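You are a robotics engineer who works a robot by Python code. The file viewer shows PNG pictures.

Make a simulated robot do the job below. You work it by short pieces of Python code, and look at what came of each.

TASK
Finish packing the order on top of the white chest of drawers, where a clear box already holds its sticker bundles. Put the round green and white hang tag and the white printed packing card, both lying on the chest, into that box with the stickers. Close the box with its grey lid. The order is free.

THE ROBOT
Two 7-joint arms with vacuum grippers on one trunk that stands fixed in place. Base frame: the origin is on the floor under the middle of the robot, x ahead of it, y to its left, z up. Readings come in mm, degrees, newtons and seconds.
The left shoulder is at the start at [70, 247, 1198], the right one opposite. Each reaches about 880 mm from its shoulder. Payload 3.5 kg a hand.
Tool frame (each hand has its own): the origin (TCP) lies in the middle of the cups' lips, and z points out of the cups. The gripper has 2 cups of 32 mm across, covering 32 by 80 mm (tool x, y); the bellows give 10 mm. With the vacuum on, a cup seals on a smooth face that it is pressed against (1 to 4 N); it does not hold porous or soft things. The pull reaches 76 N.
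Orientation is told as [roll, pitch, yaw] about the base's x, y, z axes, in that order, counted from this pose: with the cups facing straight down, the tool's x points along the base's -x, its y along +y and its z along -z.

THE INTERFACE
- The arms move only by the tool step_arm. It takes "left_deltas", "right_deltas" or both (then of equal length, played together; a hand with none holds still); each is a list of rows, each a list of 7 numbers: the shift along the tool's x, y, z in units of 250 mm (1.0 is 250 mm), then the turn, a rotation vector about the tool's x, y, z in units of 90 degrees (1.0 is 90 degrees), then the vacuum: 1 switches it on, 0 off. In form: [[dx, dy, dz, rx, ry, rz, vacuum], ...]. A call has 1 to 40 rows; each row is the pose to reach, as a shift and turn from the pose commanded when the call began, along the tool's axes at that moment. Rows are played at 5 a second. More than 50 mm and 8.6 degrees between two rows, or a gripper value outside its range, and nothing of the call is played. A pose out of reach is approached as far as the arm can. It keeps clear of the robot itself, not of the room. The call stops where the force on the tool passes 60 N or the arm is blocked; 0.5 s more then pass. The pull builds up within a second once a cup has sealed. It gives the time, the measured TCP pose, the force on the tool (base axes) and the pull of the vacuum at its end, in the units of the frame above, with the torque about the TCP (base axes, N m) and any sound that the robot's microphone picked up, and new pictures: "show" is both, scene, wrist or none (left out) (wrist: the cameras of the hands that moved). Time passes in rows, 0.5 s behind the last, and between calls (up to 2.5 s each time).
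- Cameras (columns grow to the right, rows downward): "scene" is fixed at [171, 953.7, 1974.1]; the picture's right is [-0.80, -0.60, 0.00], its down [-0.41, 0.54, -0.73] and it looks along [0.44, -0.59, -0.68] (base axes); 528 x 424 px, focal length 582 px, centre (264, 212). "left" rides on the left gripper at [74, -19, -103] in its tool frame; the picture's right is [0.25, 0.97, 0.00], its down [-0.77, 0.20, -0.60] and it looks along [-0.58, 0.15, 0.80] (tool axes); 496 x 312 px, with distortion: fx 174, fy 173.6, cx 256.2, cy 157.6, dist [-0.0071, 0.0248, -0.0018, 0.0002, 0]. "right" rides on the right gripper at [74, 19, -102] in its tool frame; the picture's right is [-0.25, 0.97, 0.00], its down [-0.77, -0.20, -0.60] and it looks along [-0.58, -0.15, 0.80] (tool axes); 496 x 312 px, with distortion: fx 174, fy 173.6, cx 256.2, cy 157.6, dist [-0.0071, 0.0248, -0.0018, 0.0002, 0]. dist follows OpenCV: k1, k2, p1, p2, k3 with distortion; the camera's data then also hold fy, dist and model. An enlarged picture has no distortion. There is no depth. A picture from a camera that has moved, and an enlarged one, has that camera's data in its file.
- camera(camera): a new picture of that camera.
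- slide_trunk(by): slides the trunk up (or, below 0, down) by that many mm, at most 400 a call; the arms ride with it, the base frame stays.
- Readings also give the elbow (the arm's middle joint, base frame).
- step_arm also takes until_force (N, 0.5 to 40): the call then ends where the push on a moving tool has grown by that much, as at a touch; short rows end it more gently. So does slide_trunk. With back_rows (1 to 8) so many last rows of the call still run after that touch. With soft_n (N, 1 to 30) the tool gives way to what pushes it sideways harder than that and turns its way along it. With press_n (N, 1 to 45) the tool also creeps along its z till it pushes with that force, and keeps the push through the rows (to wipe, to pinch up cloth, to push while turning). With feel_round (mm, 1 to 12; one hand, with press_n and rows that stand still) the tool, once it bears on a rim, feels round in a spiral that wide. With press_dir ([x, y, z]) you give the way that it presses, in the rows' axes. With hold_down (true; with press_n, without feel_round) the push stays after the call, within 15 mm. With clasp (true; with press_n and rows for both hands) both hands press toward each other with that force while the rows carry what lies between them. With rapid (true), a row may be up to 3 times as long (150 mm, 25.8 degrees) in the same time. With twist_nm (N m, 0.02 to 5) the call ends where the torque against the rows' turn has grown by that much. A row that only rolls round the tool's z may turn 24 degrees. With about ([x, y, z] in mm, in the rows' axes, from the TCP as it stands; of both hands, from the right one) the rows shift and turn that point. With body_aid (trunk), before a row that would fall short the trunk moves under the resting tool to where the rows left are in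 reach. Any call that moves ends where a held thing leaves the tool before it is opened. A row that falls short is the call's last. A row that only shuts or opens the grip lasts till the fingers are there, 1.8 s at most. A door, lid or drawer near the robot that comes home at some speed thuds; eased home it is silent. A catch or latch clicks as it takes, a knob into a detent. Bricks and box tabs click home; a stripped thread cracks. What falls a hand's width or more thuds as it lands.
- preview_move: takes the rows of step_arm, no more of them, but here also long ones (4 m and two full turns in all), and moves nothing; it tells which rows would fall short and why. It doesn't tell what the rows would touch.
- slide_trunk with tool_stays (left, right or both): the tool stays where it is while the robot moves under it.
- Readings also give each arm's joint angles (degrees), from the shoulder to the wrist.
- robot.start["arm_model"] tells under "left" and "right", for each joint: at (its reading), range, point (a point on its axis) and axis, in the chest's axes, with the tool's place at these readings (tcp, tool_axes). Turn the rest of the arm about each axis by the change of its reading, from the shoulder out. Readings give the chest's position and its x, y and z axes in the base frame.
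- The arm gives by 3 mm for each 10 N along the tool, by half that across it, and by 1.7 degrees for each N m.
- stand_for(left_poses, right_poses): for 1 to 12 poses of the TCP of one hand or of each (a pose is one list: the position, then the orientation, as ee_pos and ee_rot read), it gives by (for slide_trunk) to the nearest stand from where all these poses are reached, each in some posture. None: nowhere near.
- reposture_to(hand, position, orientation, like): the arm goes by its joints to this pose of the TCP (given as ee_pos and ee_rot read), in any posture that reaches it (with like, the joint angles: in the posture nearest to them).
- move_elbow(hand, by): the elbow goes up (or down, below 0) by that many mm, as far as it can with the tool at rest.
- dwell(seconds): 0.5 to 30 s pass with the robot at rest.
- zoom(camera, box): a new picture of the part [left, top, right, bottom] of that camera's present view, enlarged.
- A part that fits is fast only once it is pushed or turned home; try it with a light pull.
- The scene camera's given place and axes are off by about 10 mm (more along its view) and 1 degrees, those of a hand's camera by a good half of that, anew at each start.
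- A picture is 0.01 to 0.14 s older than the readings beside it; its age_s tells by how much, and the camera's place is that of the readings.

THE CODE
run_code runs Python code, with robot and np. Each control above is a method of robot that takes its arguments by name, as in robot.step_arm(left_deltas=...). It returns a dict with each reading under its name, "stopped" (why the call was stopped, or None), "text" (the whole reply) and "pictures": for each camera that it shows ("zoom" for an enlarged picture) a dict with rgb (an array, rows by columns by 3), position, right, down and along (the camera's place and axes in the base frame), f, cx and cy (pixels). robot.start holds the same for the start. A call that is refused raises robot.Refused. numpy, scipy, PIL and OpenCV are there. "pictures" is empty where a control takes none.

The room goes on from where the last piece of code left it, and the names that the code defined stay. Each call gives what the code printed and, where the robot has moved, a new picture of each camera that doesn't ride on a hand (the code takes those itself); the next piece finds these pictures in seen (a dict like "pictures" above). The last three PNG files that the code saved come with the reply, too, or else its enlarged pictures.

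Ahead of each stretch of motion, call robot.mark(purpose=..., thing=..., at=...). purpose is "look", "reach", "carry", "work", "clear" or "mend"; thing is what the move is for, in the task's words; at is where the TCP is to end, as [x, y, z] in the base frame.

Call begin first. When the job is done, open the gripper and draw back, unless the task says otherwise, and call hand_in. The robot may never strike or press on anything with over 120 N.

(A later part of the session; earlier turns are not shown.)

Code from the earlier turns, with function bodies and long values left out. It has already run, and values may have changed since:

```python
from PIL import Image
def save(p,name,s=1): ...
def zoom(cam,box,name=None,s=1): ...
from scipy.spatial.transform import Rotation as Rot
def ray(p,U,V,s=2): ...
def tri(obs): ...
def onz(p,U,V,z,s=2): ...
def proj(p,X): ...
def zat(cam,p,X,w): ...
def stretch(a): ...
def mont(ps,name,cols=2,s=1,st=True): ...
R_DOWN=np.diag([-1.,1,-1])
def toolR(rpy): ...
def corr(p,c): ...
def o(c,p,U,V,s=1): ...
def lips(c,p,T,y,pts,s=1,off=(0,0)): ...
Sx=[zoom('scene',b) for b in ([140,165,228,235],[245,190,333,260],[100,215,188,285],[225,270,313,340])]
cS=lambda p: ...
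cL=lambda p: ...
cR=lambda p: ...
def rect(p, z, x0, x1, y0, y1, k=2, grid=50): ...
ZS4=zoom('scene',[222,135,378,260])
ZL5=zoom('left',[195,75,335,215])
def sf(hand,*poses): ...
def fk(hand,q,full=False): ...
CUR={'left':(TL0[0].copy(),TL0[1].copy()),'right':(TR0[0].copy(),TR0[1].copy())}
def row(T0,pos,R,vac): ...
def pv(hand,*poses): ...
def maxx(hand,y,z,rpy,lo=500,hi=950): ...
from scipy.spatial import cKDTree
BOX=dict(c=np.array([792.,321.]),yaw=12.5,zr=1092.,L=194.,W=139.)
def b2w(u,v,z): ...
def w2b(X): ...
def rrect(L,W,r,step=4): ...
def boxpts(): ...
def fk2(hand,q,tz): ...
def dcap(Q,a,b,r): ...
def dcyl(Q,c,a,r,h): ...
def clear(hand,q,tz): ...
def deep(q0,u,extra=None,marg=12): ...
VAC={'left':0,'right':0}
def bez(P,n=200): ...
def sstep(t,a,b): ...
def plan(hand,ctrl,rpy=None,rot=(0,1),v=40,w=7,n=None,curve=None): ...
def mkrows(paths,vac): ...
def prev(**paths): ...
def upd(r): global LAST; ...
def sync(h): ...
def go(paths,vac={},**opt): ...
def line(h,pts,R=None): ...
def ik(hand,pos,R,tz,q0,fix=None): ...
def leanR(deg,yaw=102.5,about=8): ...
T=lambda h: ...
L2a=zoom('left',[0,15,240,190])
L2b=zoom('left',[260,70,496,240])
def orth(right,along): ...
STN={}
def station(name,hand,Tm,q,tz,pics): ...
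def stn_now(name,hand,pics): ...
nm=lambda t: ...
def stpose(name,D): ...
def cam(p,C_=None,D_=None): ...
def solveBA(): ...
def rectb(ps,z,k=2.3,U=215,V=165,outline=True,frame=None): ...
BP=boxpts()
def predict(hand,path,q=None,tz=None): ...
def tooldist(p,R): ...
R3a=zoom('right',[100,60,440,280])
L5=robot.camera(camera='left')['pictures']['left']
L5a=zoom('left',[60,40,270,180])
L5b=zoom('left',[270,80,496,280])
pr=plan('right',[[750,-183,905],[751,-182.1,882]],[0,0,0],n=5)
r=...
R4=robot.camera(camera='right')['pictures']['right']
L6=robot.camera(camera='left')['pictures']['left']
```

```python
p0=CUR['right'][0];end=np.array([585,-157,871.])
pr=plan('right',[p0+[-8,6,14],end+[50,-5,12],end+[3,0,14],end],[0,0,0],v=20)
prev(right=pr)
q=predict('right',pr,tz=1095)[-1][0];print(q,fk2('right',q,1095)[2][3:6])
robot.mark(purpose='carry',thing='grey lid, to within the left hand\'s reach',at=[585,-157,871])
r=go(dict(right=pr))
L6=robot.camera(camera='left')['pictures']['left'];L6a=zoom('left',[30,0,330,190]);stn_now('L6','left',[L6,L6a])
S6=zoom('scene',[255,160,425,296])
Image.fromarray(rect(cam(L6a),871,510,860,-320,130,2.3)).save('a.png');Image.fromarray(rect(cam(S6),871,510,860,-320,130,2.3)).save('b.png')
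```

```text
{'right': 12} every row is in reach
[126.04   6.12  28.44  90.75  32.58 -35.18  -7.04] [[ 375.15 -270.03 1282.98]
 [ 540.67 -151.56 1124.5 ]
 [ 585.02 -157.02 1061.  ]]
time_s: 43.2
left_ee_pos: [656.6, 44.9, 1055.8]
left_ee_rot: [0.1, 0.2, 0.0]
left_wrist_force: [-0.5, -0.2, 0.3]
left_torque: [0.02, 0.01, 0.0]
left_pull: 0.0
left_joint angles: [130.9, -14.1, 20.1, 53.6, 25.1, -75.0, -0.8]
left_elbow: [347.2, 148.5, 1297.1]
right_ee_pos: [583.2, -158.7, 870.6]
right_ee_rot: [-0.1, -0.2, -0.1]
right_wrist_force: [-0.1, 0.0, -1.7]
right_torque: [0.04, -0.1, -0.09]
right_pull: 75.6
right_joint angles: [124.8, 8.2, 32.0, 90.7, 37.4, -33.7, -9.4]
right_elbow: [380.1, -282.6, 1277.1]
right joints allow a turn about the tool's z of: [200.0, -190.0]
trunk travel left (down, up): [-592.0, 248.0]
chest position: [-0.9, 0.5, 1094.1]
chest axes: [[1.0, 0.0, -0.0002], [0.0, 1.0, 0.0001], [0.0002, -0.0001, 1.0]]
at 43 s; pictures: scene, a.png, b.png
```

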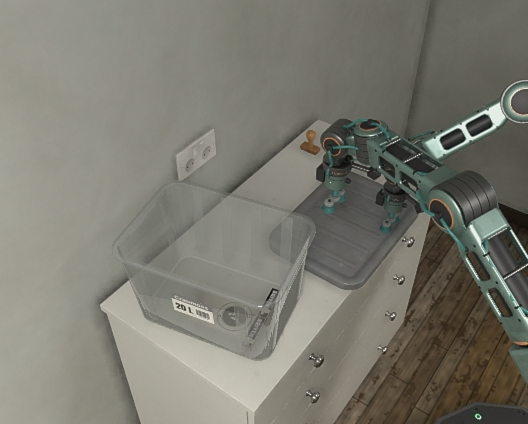

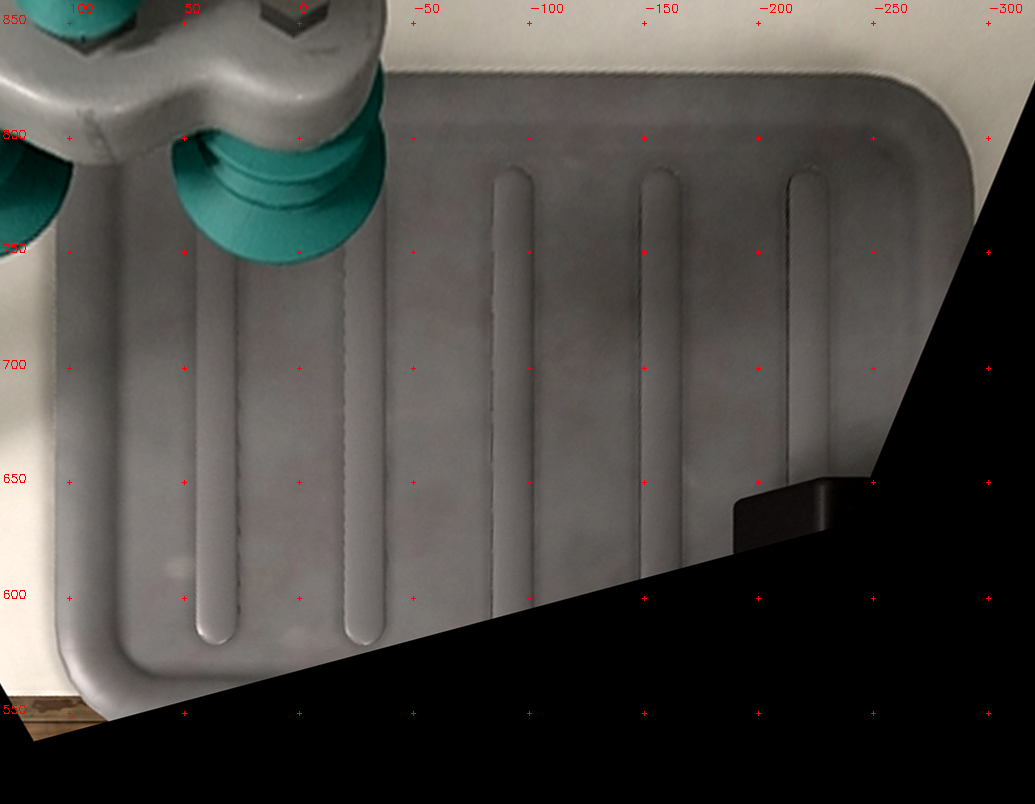

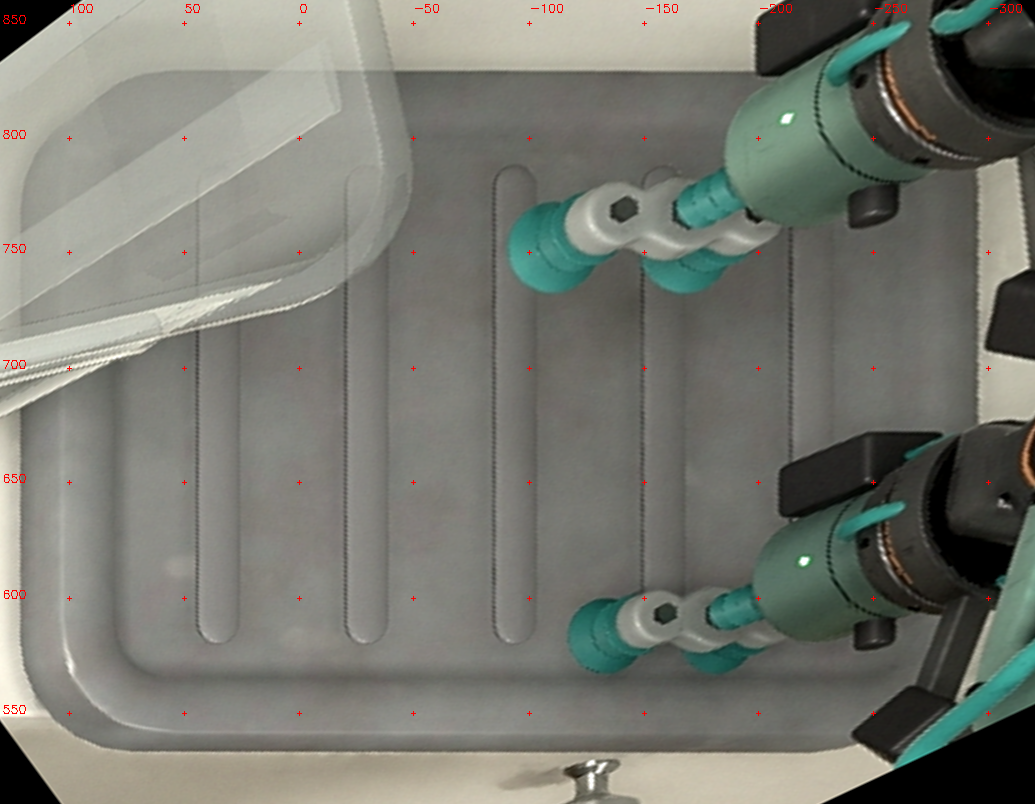

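```python
robot.mark(purpose='clear',thing='grey lid (right hand)',at=[460,-330,980])
r=robot.step_arm(right_deltas=[[0,0,0,0,0,0,0]]*2);VAC['right']=0;LAST=r;print(r['right_pull'],r['stopped'])
assert r['right_pull']<1
p0=CUR['right'][0]
pr=plan('right',[p0+[0,0,70],[520,-260,975],[460,-330,980]],v=32)
pl=plan('left',[[680,-15,1010],[684,-28.8,950],[684,-28.8,883]],[0,0,0],n=len(pr)+1)
prev(left=pl,right=pr)
robot.mark(purpose='reach',thing='grey lid (left hand; the right draws back)',at=[684,-29,871])
r=go(dict(left=pl,right=pr))
L7=robot.camera(camera='left')['pictures']['left'];L7a=zoom('left',[0,20,250,260]);L7b=zoom('left',[250,20,496,260]);stn_now('L7','left',[L7,L7a,L7b])
S7=zoom('scene',[255,160,425,296])
Image.fromarray(rect(cam(L7),871,510,860,-320,130,2.3)).save('a.png');Image.fromarray(rect(cam(S7),871,510,860,-320,130,2.3)).save('b.png')
```

```text
0.0 None
{'left': 13, 'right': 12} every row is in reach
time_s: 47.4
left_ee_pos: [684.6, -28.6, 884.8]
left_ee_rot: [0.1, 0.2, 0.0]
left_wrist_force: [0.3, 0.2, -0.4]
left_torque: [-0.02, 0.0, -0.01]
left_pull: 0.0
left_joint angles: [106.9, -23.3, 11.9, 35.9, 13.8, -69.4, 12.6]
left_elbow: [388.9, 98.9, 1163.8]
right_ee_pos: [458.8, -330.6, 979.2]
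right_ee_rot: [-0.1, 0.0, -0.2]
right_wrist_force: [0.4, 0.0, -0.3]
right_torque: [-0.02, 0.06, -0.01]
right_pull: 0.0
right_joint angles: [155.2, 31.0, 17.8, 117.9, 44.3, -34.6, -23.8]
right_elbow: [223.5, -423.6, 1369.0]
left joints allow a turn about the tool's z of: [230.0, -170.0]
right joints allow a turn about the tool's z of: [200.0, -160.0]
trunk travel left (down, up): [-592.0, 248.0]
chest position: [-0.8, 0.4, 1095.1]
chest axes: [[1.0, 0.0, -0.0003], [0.0, 1.0, 0.0001], [0.0003, -0.0001, 1.0]]
at 47 s; pictures: scene, a.png, b.png
```

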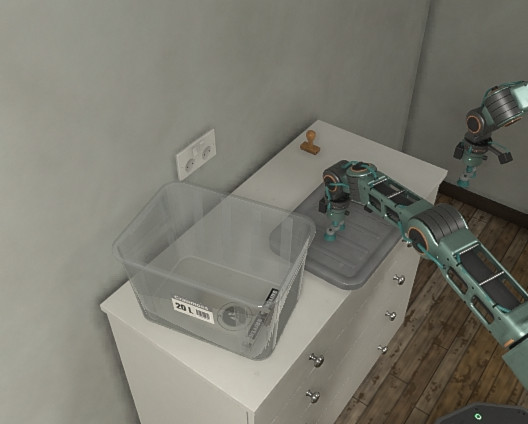

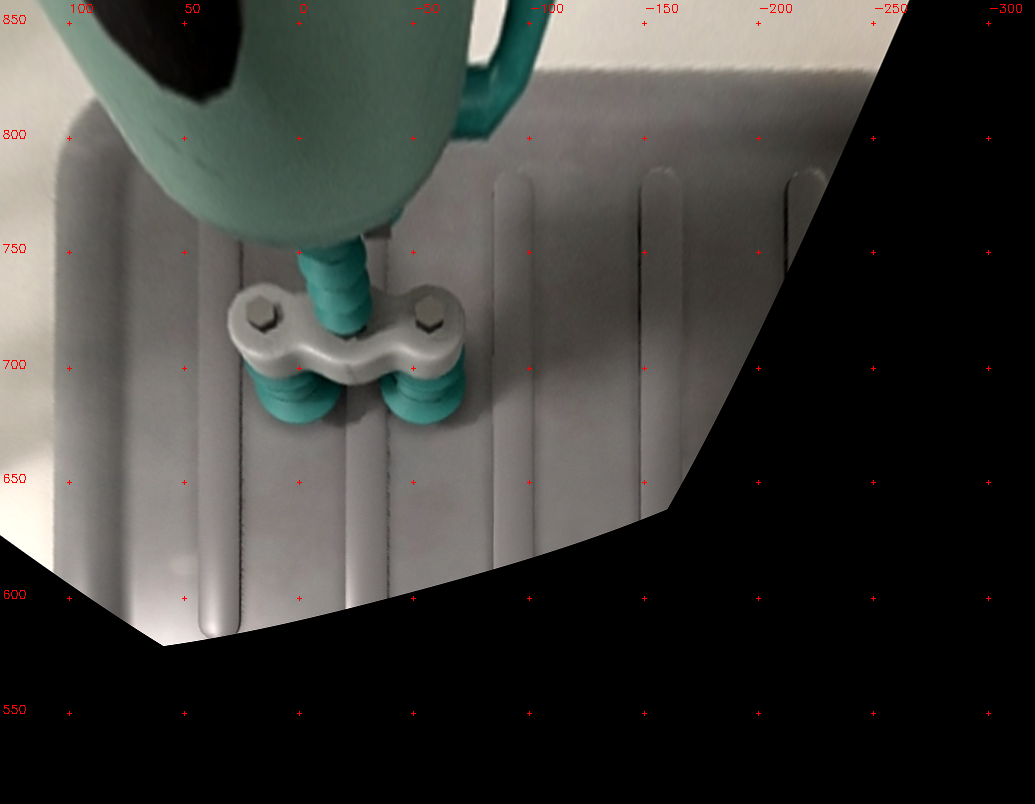

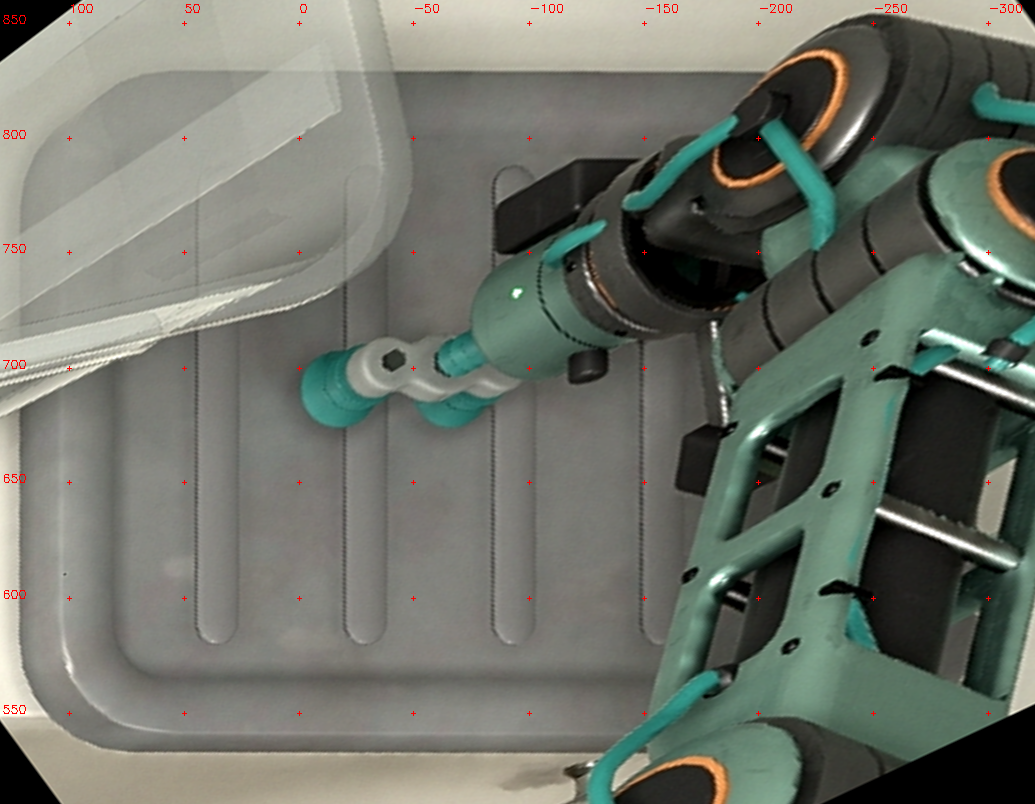

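```python
pl=line('left',[[683.8,-28.7,z] for z in (878,874.5,872,870,868.5,867,865.5)],toolR([0,0,0]))
prev(left=pl)
r=go(dict(left=pl),vac=dict(left=1),until_force=4)
L8=robot.camera(camera='left')['pictures']['left'];L8a=zoom('left',[0,20,250,290]);L8b=zoom('left',[250,0,496,260]);stn_now('L8','left',[L8,L8a,L8b]);print(STN['L8'])
S8=zoom('scene',[255,160,425,296])
Image.fromarray(rect(cam(L8),871,510,860,-320,130,2.3)).save('a.png');Image.fromarray(rect(cam(S8),871,510,860,-320,130,2.3)).save('b.png')
```

```text
{'left': 7} every row is in reach
time_s: 49.3
left_ee_pos: [683.9, -28.7, 870.2]
left_ee_rot: [-0.1, 0.3, -0.1]
left_wrist_force: [0.3, -0.8, -0.2]
left_torque: [0.0, 0.01, 0.02]
left_pull: 75.3
left_joint angles: [105.8, -23.1, 12.0, 36.4, 13.7, -67.7, 12.6]
left_elbow: [394.3, 99.6, 1155.6]
right_ee_pos: [458.6, -330.5, 979.2]
right_ee_rot: [-0.1, 0.0, -0.2]
right_wrist_force: [0.2, 0.1, 1.1]
right_torque: [0.0, 0.04, 0.0]
right_pull: 0.0
right_joint angles: [155.2, 31.0, 17.8, 117.9, 44.3, -34.6, -23.8]
right_elbow: [223.5, -423.6, 1369.0]
left joints allow a turn about the tool's z of: [230.0, -170.0]
trunk travel left (down, up): [-592.0, 248.0]
chest position: [-1.1, 0.4, 1095.1]
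chest axes: [[1.0, 0.0, 0.0], [0.0, 1.0, 0.0001], [0.0, -0.0001, 1.0]]
stopped in row 7 (left hand): the force on the tool changed by as much as was asked; the commanded pose now lies on the row's line, as far along as the tool got
synced left
('left', array([683.62, -28.66, 869.56]), array([[-1.,  0., -0.],
       [ 0.,  1., -0.],
       [ 0., -0., -1.]]))
at 49 s; pictures: scene, a.png, b.png
```

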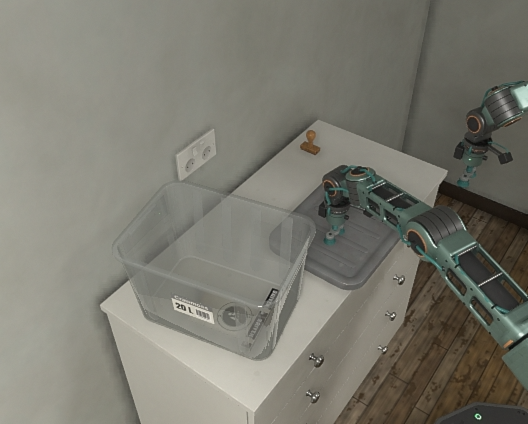

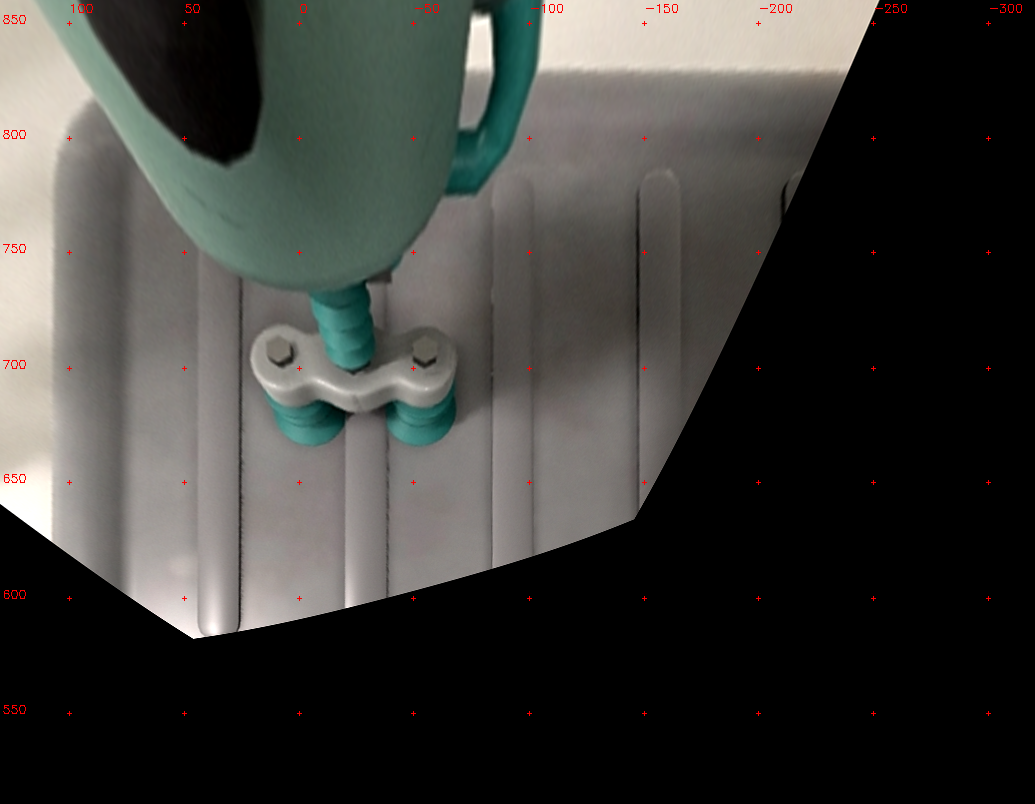

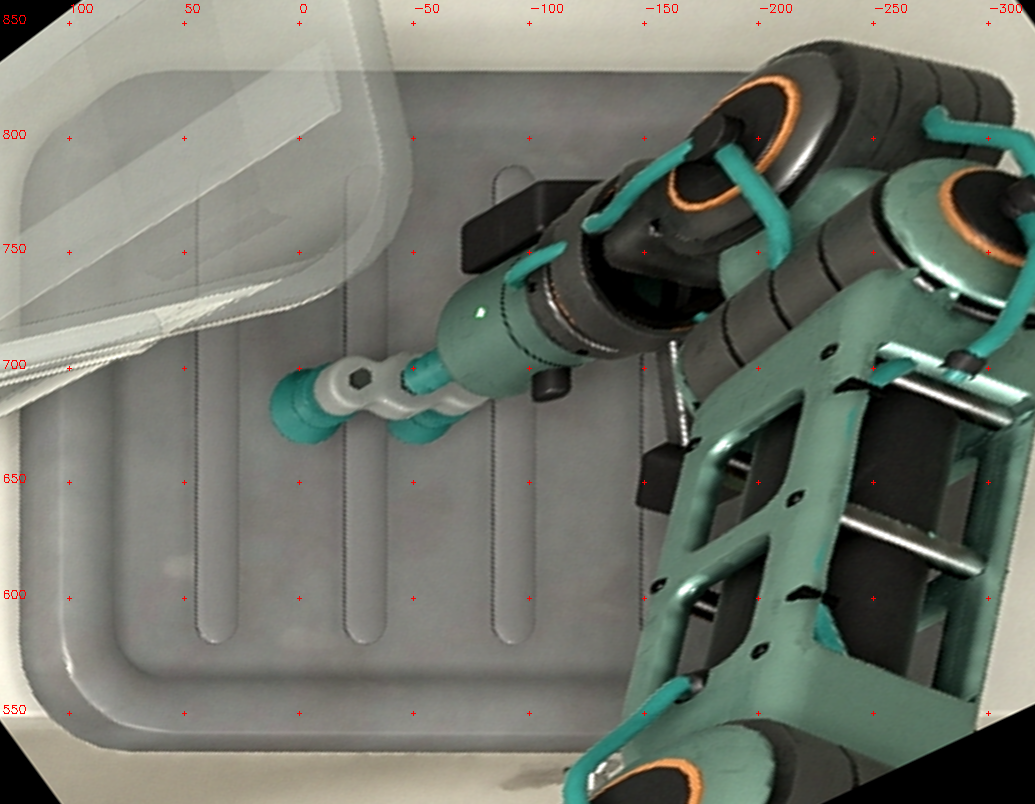

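```python
seat=b2w(-64.3,0,1092.)
robot.mark(purpose='carry',thing='grey lid onto the box',at=[float(v) for v in seat])
r=robot.slide_trunk(by=170);upd(r);sync('left');sync('right')
p0=CUR['left'][0];hov=b2w(-64.3,0,1132.)
pl=plan('left',[p0+[-10,0,130],[655,-10,1185],[690,240,1165],hov+[-3,0,35],hov],[0,0,102.7],rot=(.1,.88),v=28,w=6)
prev(left=pl)
ol=rrect(200,145,48,10);tree=cKDTree(BP)
for p,R in pl:
    g=p+np.c_[ol[:,1],ol[:,0]-64.3,np.full(len(ol),21.)]@R.T
    print(p.round(),Rot.from_matrix(R@R_DOWN.T).as_euler('xyz',degrees=True)[2].round(),tree.query(g)[0].min().round(),g[:,0].max().round(),np.linalg.norm(g[:,:2]-CUR['right'][0][:2],axis=1).min().round())
```

```text
time_s: 51.8
left_ee_pos: [684.4, -29.6, 1038.0]
left_ee_rot: [0.1, 0.2, 0.1]
left_wrist_force: [0.3, 0.2, -2.6]
left_torque: [0.16, 0.01, -0.01]
left_pull: 75.7
left_joint angles: [105.4, -23.4, 12.9, 35.7, 17.4, -67.8, 9.7]
left_elbow: [390.3, 96.6, 1323.7]
right_ee_pos: [458.8, -330.8, 1146.5]
right_ee_rot: [-0.1, 0.0, -0.2]
right_wrist_force: [-0.2, 0.5, -0.6]
right_torque: [-0.01, -0.01, 0.0]
right_pull: 0.1
right_joint angles: [155.2, 30.9, 17.7, 118.0, 44.1, -34.6, -23.7]
right_elbow: [229.0, -420.4, 1534.7]
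trunk travel left (down, up): [-762.0, 78.0]
chest position: [1.2, -0.8, 1266.3]
chest axes: [[1.0, 0.0, -0.0005], [0.0, 1.0, 0.0003], [0.0005, -0.0003, 1.0]]
{'left': 24} every row is in reach
[ 684.  -30. 1043.] 0.0 63.0 829.0 106.0
[ 683.  -29. 1056.] 0.0 62.0 828.0 105.0
[ 681.  -28. 1079.] 0.0 53.0 826.0 104.0
[ 677.  -22. 1106.] 5.0 37.0 840.0 116.0
[ 675.  -10. 1128.] 11.0 28.0 858.0 137.0
[ 674.    6. 1142.] 17.0 31.0 877.0 162.0
[ 674.   22. 1151.] 23.0 39.0 894.0 191.0
[ 674.   39. 1157.] 29.0 45.0 911.0 221.0
[ 676.   56. 1160.] 34.0 49.0 926.0 252.0
[ 677.   72. 1163.] 40.0 51.0 939.0 282.0
[ 679.   88. 1165.] 46.0 53.0 950.0 310.0
[ 681.  103. 1166.] 52.0 54.0 959.0 334.0
[ 683.  119. 1167.] 58.0 55.0 965.0 356.0
[ 685.  135. 1167.] 64.0 55.0 970.0 373.0
[ 688.  151. 1167.] 70.0 55.0 972.0 386.0
[ 691.  168. 1167.] 76.0 55.0 972.0 396.0
[ 694.  186. 1166.] 82.0 55.0 970.0 406.0
[ 698.  205. 1165.] 88.0 54.0 966.0 419.0
[ 703.  227. 1163.] 94.0 52.0 974.0 436.0
[ 710.  252. 1160.] 100.0 49.0 987.0 458.0
[ 718.  278. 1155.] 103.0 44.0 998.0 484.0
[ 725.  298. 1147.] 103.0 35.0 1005.0 506.0
[ 730.  306. 1137.] 103.0 25.0 1010.0 515.0
[ 730.  307. 1132.] 103.0 21.0 1010.0 515.0
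at 52 s; pictures: scene
```

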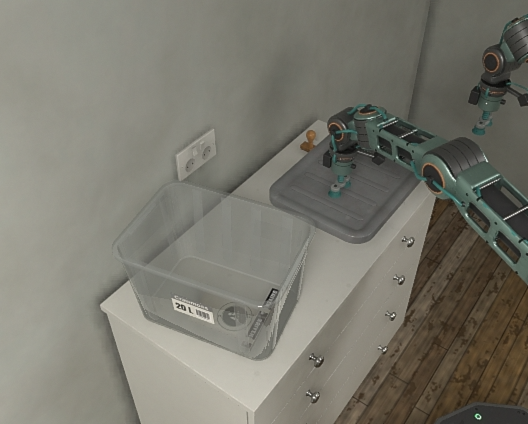

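```python
L9=robot.camera(camera='left')['pictures']['left'];L9a=zoom('left',[0,20,250,290]);L9b=zoom('left',[250,0,496,260]);stn_now('L9','left',[L9,L9a,L9b]);print(STN['L9'])
S9=zoom('scene',[260,115,430,251])
mont([L8a,L8b,L9a,L9b],'a.png');Image.fromarray(rect(cam(S9),STN['L9'][1][2]+1,510,860,-320,130,2.3)).save('b.png')
```

```text
('left', array([ 683.75,  -29.18, 1037.97]), array([[-1., -0., -0.],
       [-0.,  1.,  0.],
       [ 0.,  0., -1.]]))
at 52 s; pictures: a.png, b.png
```

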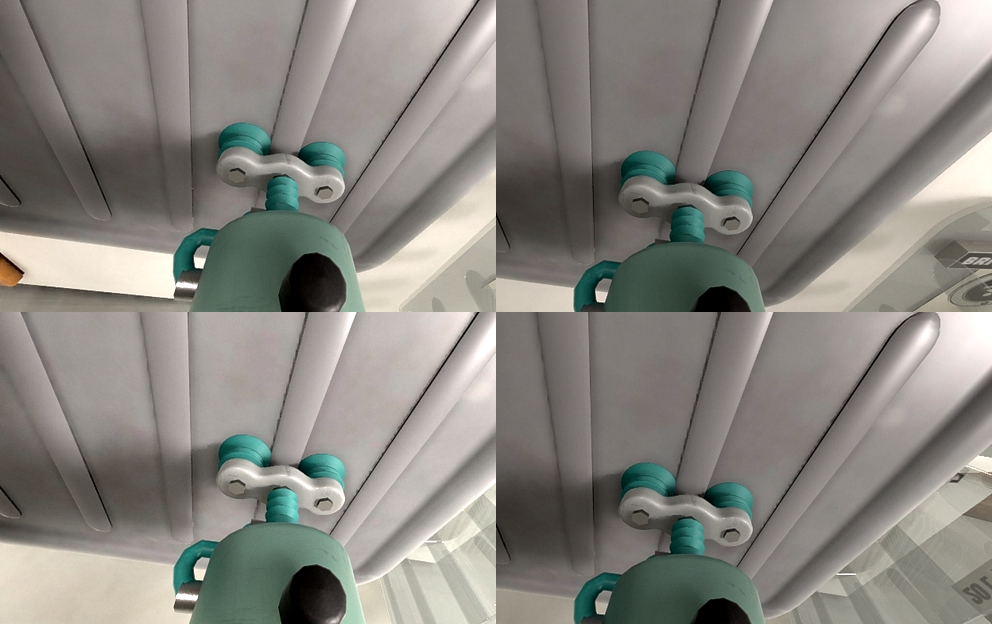

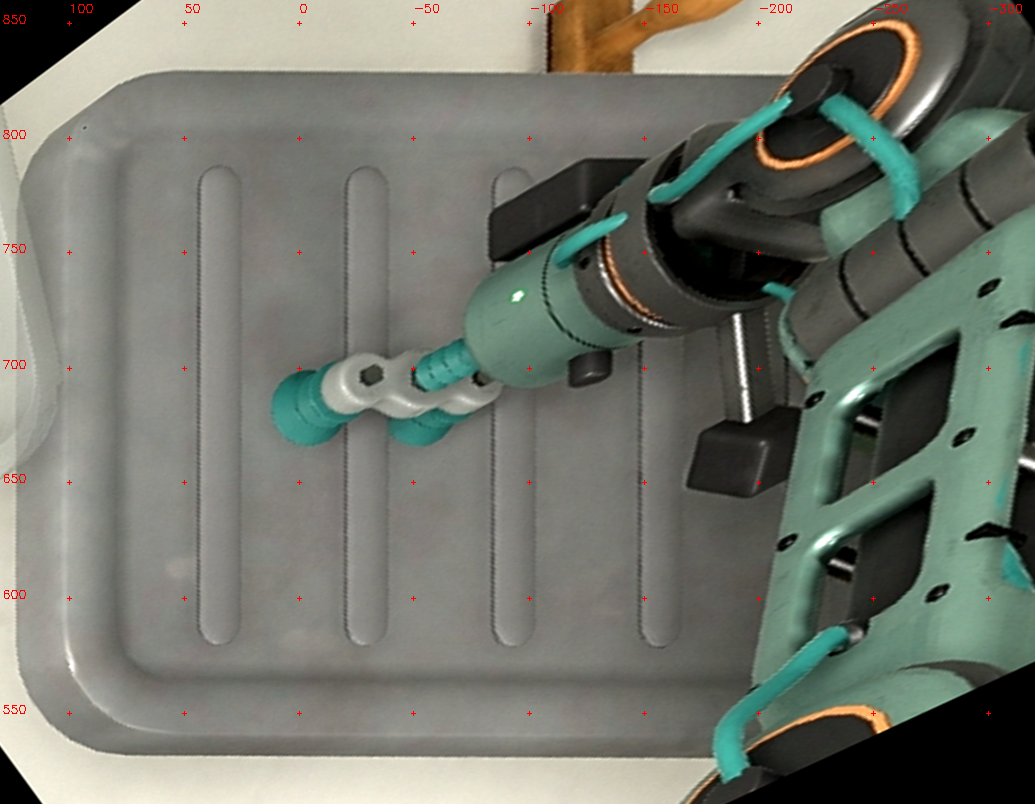

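```python
hov=b2w(-64.3,0,1126.)
pl=plan('left',[p0+[-10,-5,135],[655,-35,1190],[690,240,1165],hov+[-3,0,40],hov],leanR(0.3,102.7,12.7),rot=(.13,.88),v=28,w=6)
print(min(tree.query(p+np.c_[ol[:,1],ol[:,0]-64.3,np.full(len(ol),21.)]@R.T)[0].min() for p,R in pl[:-3]));prev(left=pl)
r=go(dict(left=pl))
Sy=[zoom('scene',b) for b in ([140,155,228,225],[245,185,333,255],[100,210,188,280],[225,265,313,335])]
S10=zoom('scene',[100,150,330,335]);R10=robot.camera(camera='right')['pictures']['right'];L10=robot.camera(camera='left')['pictures']['left']
stn_now('L10','left',[L10]);print(w2b(STN['L10'][1]))
mont(Sy,'a.png');Image.fromarray(rectb([S10],STN['L10'][1][2]+.7)).save('b.png');save(R10,'c.png',2)
```

```text
36.6295012366553
{'left': 25} every row is in reach
time_s: 57.9
left_ee_pos: [730.7, 306.5, 1127.8]
left_ee_rot: [-0.4, 0.1, 102.5]
left_wrist_force: [1.1, -0.1, -2.4]
left_torque: [-0.03, 0.19, 0.05]
left_pull: 75.2
left_joint angles: [115.6, 4.8, -0.1, 43.7, 6.1, -71.4, 92.4]
left_elbow: [401.9, 277.0, 1390.9]
right_ee_pos: [458.4, -329.4, 1148.1]
right_ee_rot: [-0.1, 0.0, -0.2]
right_wrist_force: [-0.4, -1.1, 0.2]
right_torque: [0.01, -0.06, -0.03]
right_pull: 0.0
right_joint angles: [155.2, 30.9, 17.7, 118.0, 44.1, -34.6, -23.8]
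right_elbow: [226.9, -420.8, 1536.6]
left joints allow a turn about the tool's z of: [310.0, -120.0]
trunk travel left (down, up): [-762.0, 78.0]
chest position: [-1.1, 0.8, 1267.2]
chest axes: [[1.0, 0.0, 0.0], [0.0, 1.0, 0.0002], [0.0, -0.0002, 1.0]]
[ -63.71    0.02 1127.72]
at 58 s; pictures: scene, a.png, b.png, c.png
```

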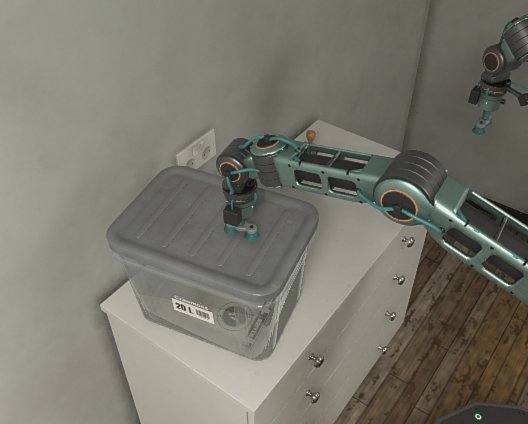

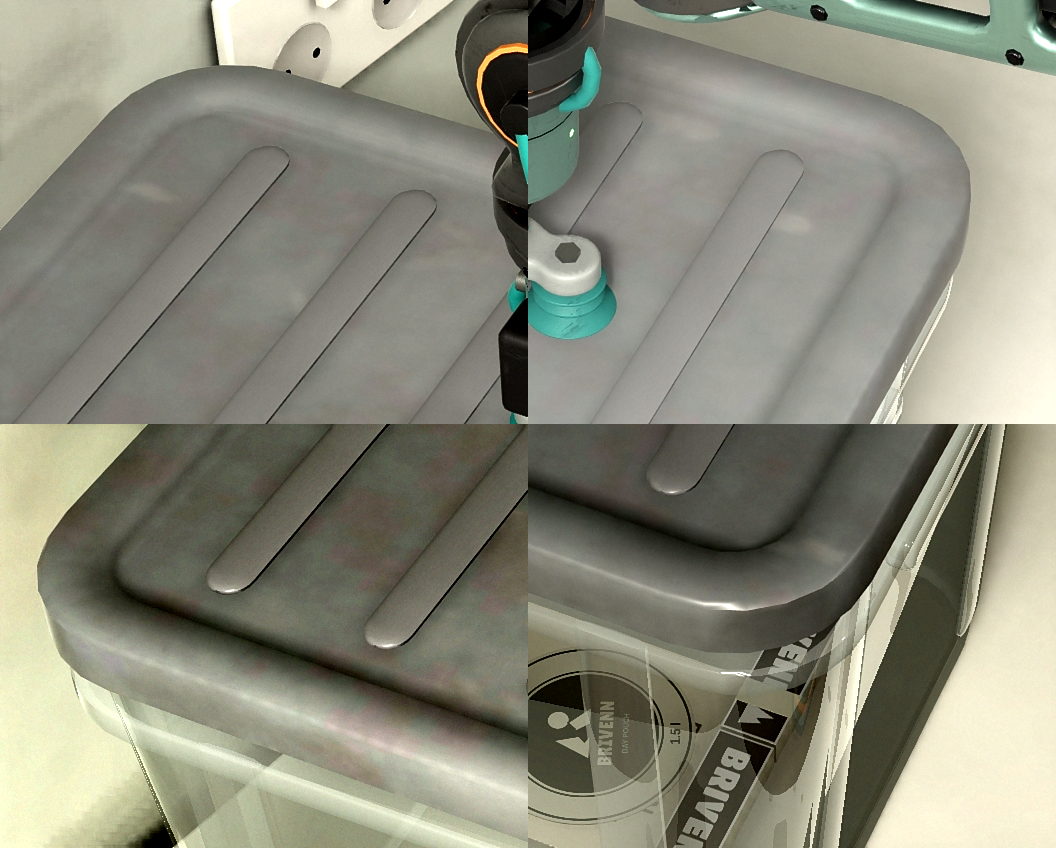

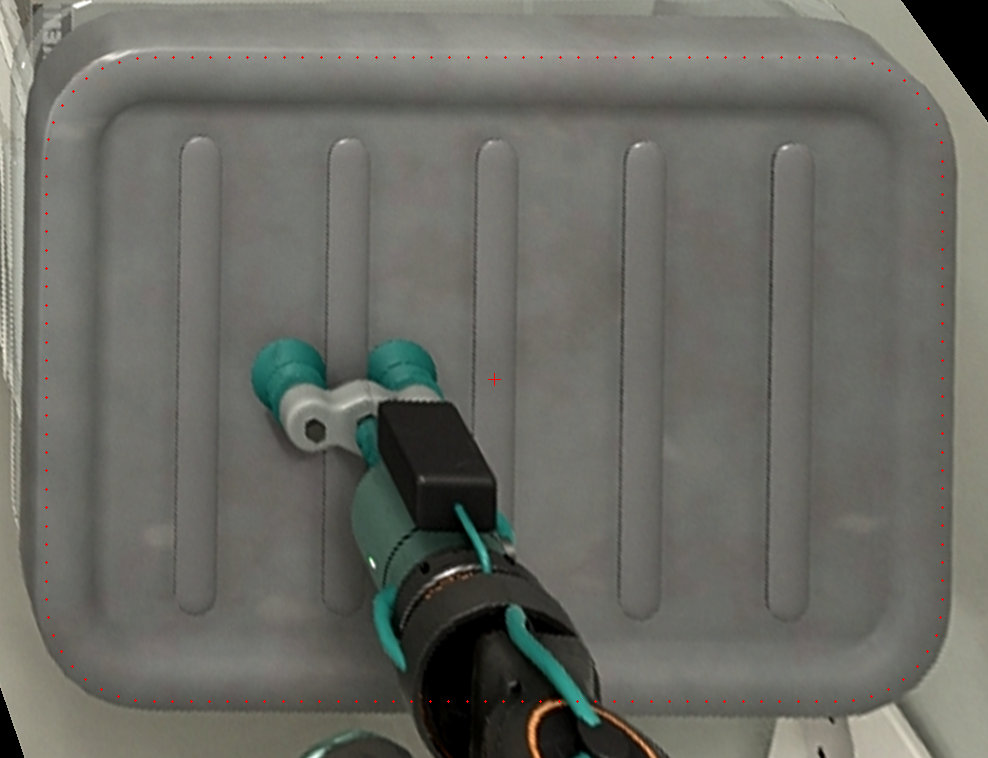

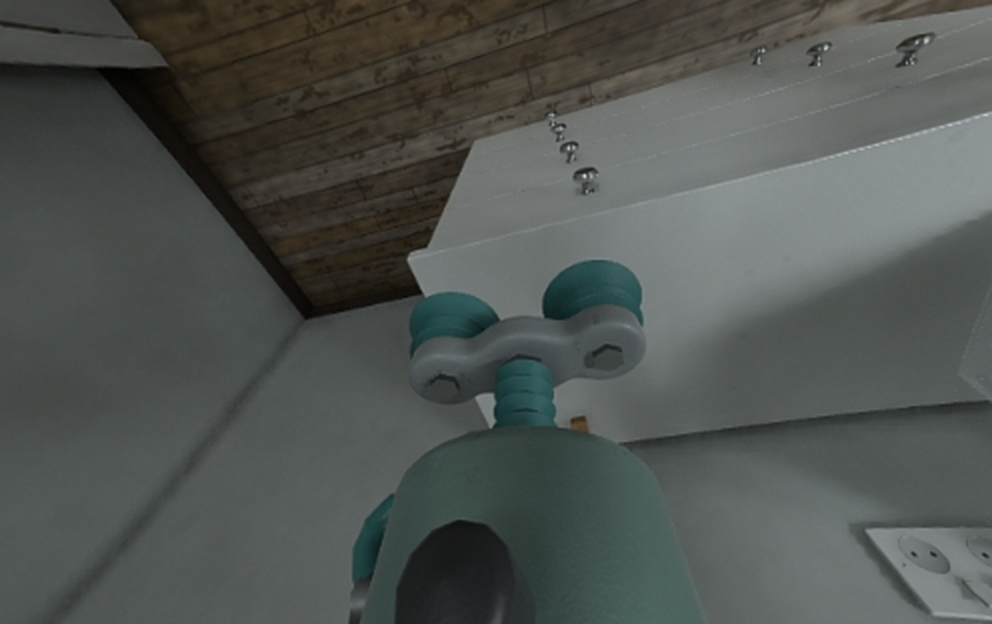

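```python
from scipy.ndimage import map_coordinates,gaussian_filter1d
from scipy.signal import find_peaks
def prof(p,axis,a0,a1,b0,b1,z=1090.5,n=4):
    a=np.arange(a0,a1,.1);b=np.linspace(b0,b1,60);A,B=np.meshgrid(a,b)
    W=b2w(A.ravel(),B.ravel(),z) if axis=='u' else b2w(B.ravel(),A.ravel(),z)
    uv=proj(cam(p),W)-.5;g=np.asarray(p['rgb'],float).mean(2)
    I=map_coordinates(g,[uv[:,1],uv[:,0]],order=1,cval=np.nan).reshape(A.shape)
    d=np.nanmedian(gaussian_filter1d(I,3,axis=1,order=1),axis=0)*10;k,_=find_peaks(np.abs(d));k=sorted(sorted(k,key=lambda i:-abs(d[i]))[:n])
    return [(round(float(a[i]),1),round(float(d[i]),1)) for i in k]
print('-v far',prof(Sx[0],'v',-150,-120,90,140));print('-v near',prof(Sx[1],'v',-150,-120,-140,-90))
print('+v far',prof(Sx[2],'v',120,155,90,140));print('+v near',prof(Sx[3],'v',120,155,-140,-90))
print('+u -v',prof(Sx[0],'u',175,205,-90,-60));print('+u +v',prof(Sx[2],'u',175,205,60,90))
print('-u -v',prof(Sx[1],'u',-205,-175,-90,-60));print('-u +v',prof(Sx[3],'u',-205,-175,60,90))
print('L2 +v far',prof(L2a,'v',120,155,115,145));print('L2 +u',prof(L2a,'u',175,205,50,90));print('L2 -u',prof(L2b,'u',-205,-175,-50,-10),prof(L2b,'u',-205,-175,50,90))
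print('L0 +v',prof(ZL5,'v',120,155,-140,-90),prof(ZL5,'v',120,155,-20,20),prof(ZL5,'v',120,155,125,145));print('L0 -v',prof(ZL5,'v',-150,-120,-145,-125),prof(ZL5,'v',-150,-120,95,140))
Image.fromarray(rectb([L5b],1090.5)).save('a.png')
```

```text
-v far [(-139.2, -15.4), (-138.2, 14.2), (-128.7, 14.3), (-127.3, -3.9)]
-v near [(-139.8, 11.7), (-139.6, 11.9), (-129.6, 14.8), (-128.5, -4.4)]
+v far [(129.5, 3.4), (138.8, 5.0), (141.5, -4.6), (141.8, -4.4)]
+v near [(128.6, 3.6), (137.9, 3.5), (140.8, -6.6), (147.6, -4.3)]
+u -v [(183.1, 2.7), (184.2, -4.7), (188.0, -5.4), (195.1, 16.5)]
+u +v [(176.1, 3.4), (182.9, 2.8), (187.5, -6.5), (194.5, 16.7)]
-u -v [(-199.0, 71.0), (-198.0, -51.0), (-188.5, -37.3), (-183.9, -13.2)]
-u +v [(-199.5, -31.5), (-189.0, -23.6), (-184.5, -10.5), (-183.8, 15.2)]
L2 +v far [(120.5, 5.8), (133.3, 6.1), (141.2, -11.4), (143.9, 17.4)]
L2 +u [(179.6, -4.2), (185.5, -5.2), (192.0, -15.6), (196.2, 19.8)]
L2 -u [(-197.0, 26.1), (-188.4, 13.1), (-183.9, 13.2), (-177.5, -18.0)] [(-204.4, -9.6), (-197.5, 55.9), (-188.8, 12.6), (-177.9, -16.1)]
L0 +v [(126.7, 8.0), (130.4, 13.0), (137.3, -4.6), (137.6, -4.6)] [(129.3, 9.0), (130.3, 11.5), (137.9, -3.6), (142.3, 3.2)] [(126.2, 2.8), (127.0, 3.4), (131.3, 6.4), (142.9, 4.9)]
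L0 -v [(-149.5, 2.5), (-140.1, -8.5), (-137.7, 8.5), (-127.6, -2.7)] [(-139.0, -4.7), (-138.7, -4.6), (-136.3, 4.1), (-126.0, -1.0)]
at 58 s; pictures: a.png
```

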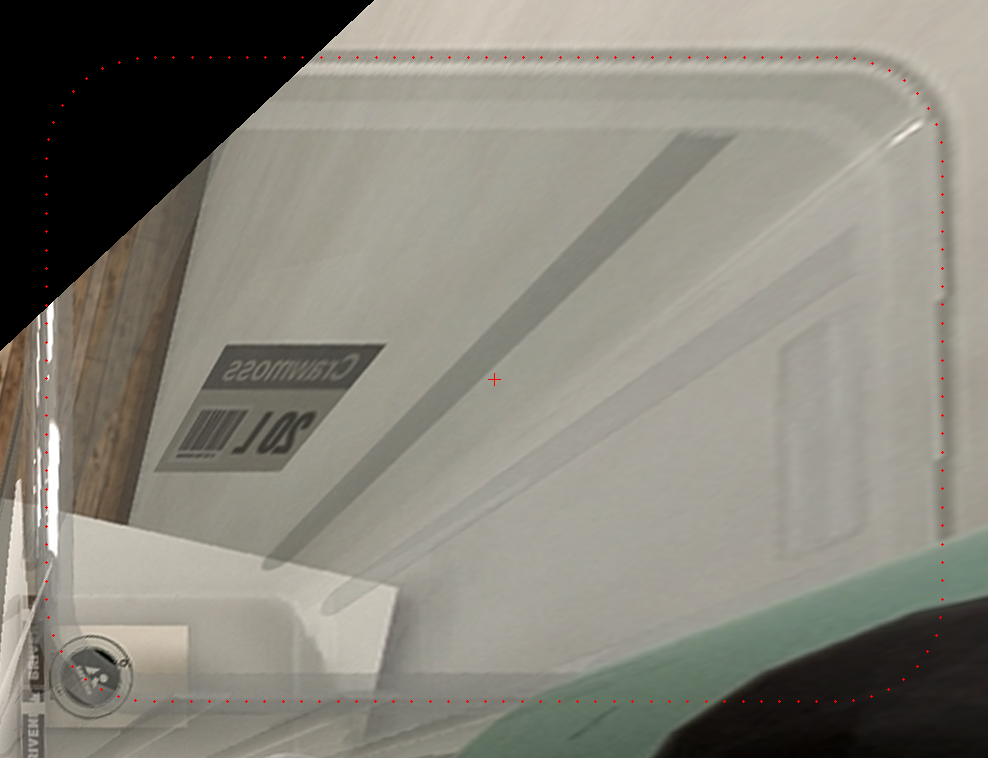

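```python
tgt=b2w(-64.3-1.2,0.6,1116.)
BOX.update(c=b2w(-1.2,1.3,0.)[:2],yaw=12.92,zr=1092.)
r=go(dict(left=plan('left',[tgt],leanR(0.3,103.5,12.7),n=3)))
L11=robot.camera(camera='left')['pictures']['left'];stn_now('L11','left',[L11]);print(w2b(STN['L11'][1]))
S11=zoom('scene',[100,150,330,335]);Sy=[zoom('scene',b) for b in ([140,155,228,225],[245,185,333,255],[100,210,188,280],[225,265,313,335])]
mont(Sy,'a.png');Image.fromarray(rectb([S11],STN['L11'][1][2]+.3)).save('b.png')
```

```text
time_s: 59.0
left_ee_pos: [729.3, 308.0, 1116.2]
left_ee_rot: [-0.5, 0.0, 103.4]
left_wrist_force: [0.5, 0.0, -2.6]
left_torque: [-0.02, 0.16, 0.0]
left_pull: 75.6
left_joint angles: [115.5, 4.9, 0.2, 45.1, 6.6, -69.6, 92.8]
left_elbow: [406.2, 277.2, 1391.6]
right_ee_pos: [458.6, -329.5, 1148.0]
right_ee_rot: [-0.1, 0.0, -0.2]
right_wrist_force: [0.4, 0.4, 0.1]
right_torque: [-0.02, 0.0, 0.01]
right_pull: 0.1
right_joint angles: [155.2, 30.9, 17.7, 118.0, 44.1, -34.6, -23.8]
right_elbow: [226.9, -420.8, 1536.6]
left joints allow a turn about the tool's z of: [320.0, -120.0]
trunk travel left (down, up): [-762.0, 78.0]
chest position: [-0.8, 0.6, 1267.2]
chest axes: [[1.0, 0.0, -0.0002], [0.0, 1.0, 0.0003], [0.0002, -0.0003, 1.0]]
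[ -63.34   -0.17 1117.74]
at 59 s; pictures: scene, a.png, b.png
```

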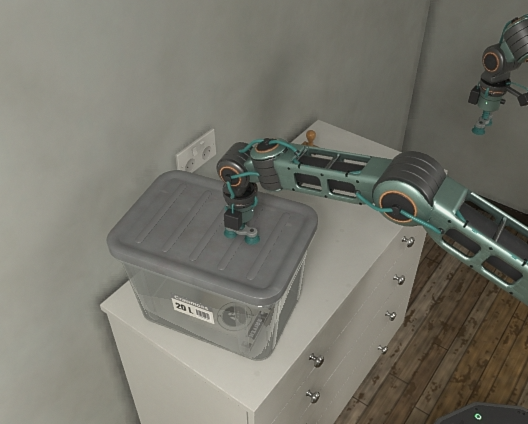

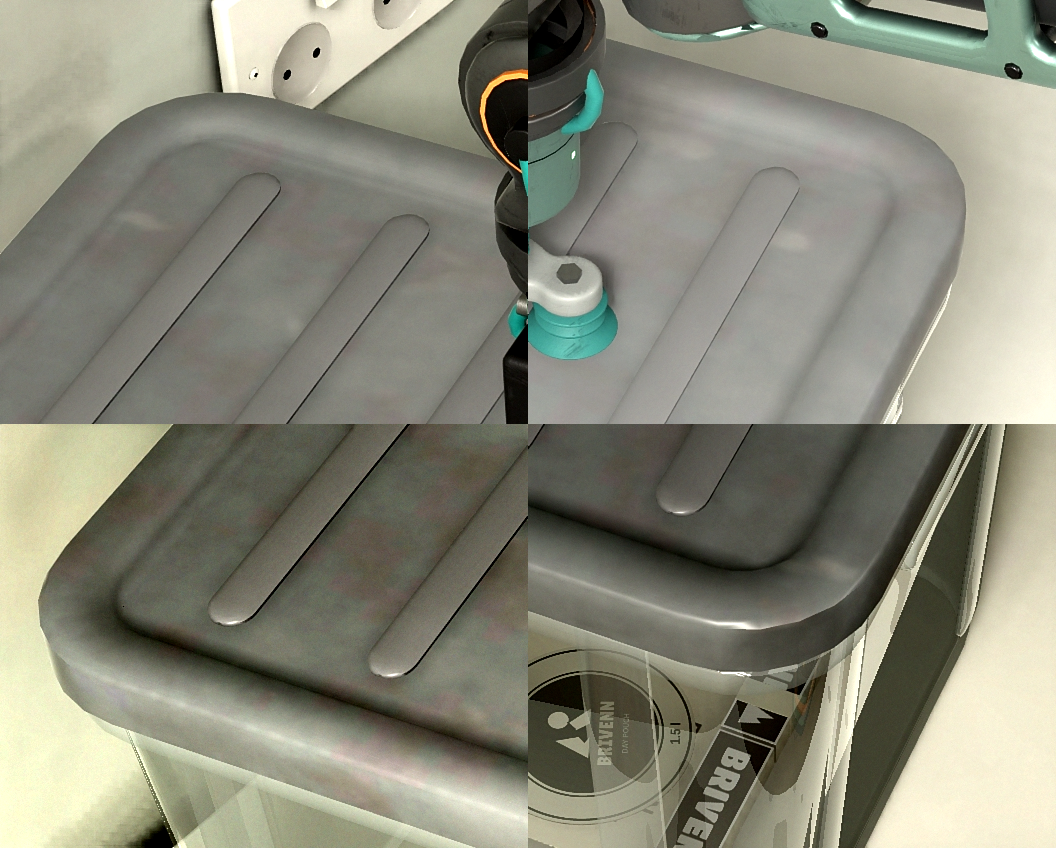

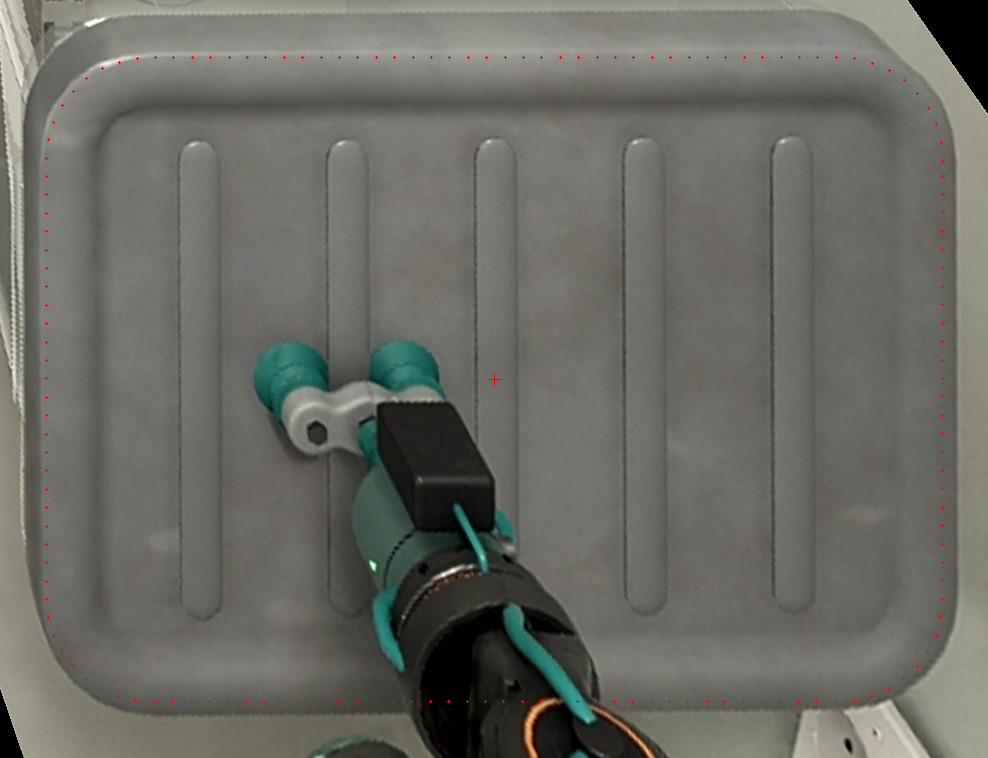

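```python
S12=zoom('scene',[100,150,330,335]);L12=robot.camera(camera='left')['pictures']['left']
print(L11['position'],L12['position'],L11['right']*100,L12['right']*100)
Image.fromarray(rectb([S12],STN['L11'][1][2]+.3)).save('b.png');mont([L9,L10,L11,L12],'a.png')
```

```text
[ 765.1  239.7 1220.9] [ 765.1  239.7 1220.9] [-88.28 -46.96  -0.87] [-88.28 -46.96  -0.87]
at 59 s; pictures: b.png, a.png
```

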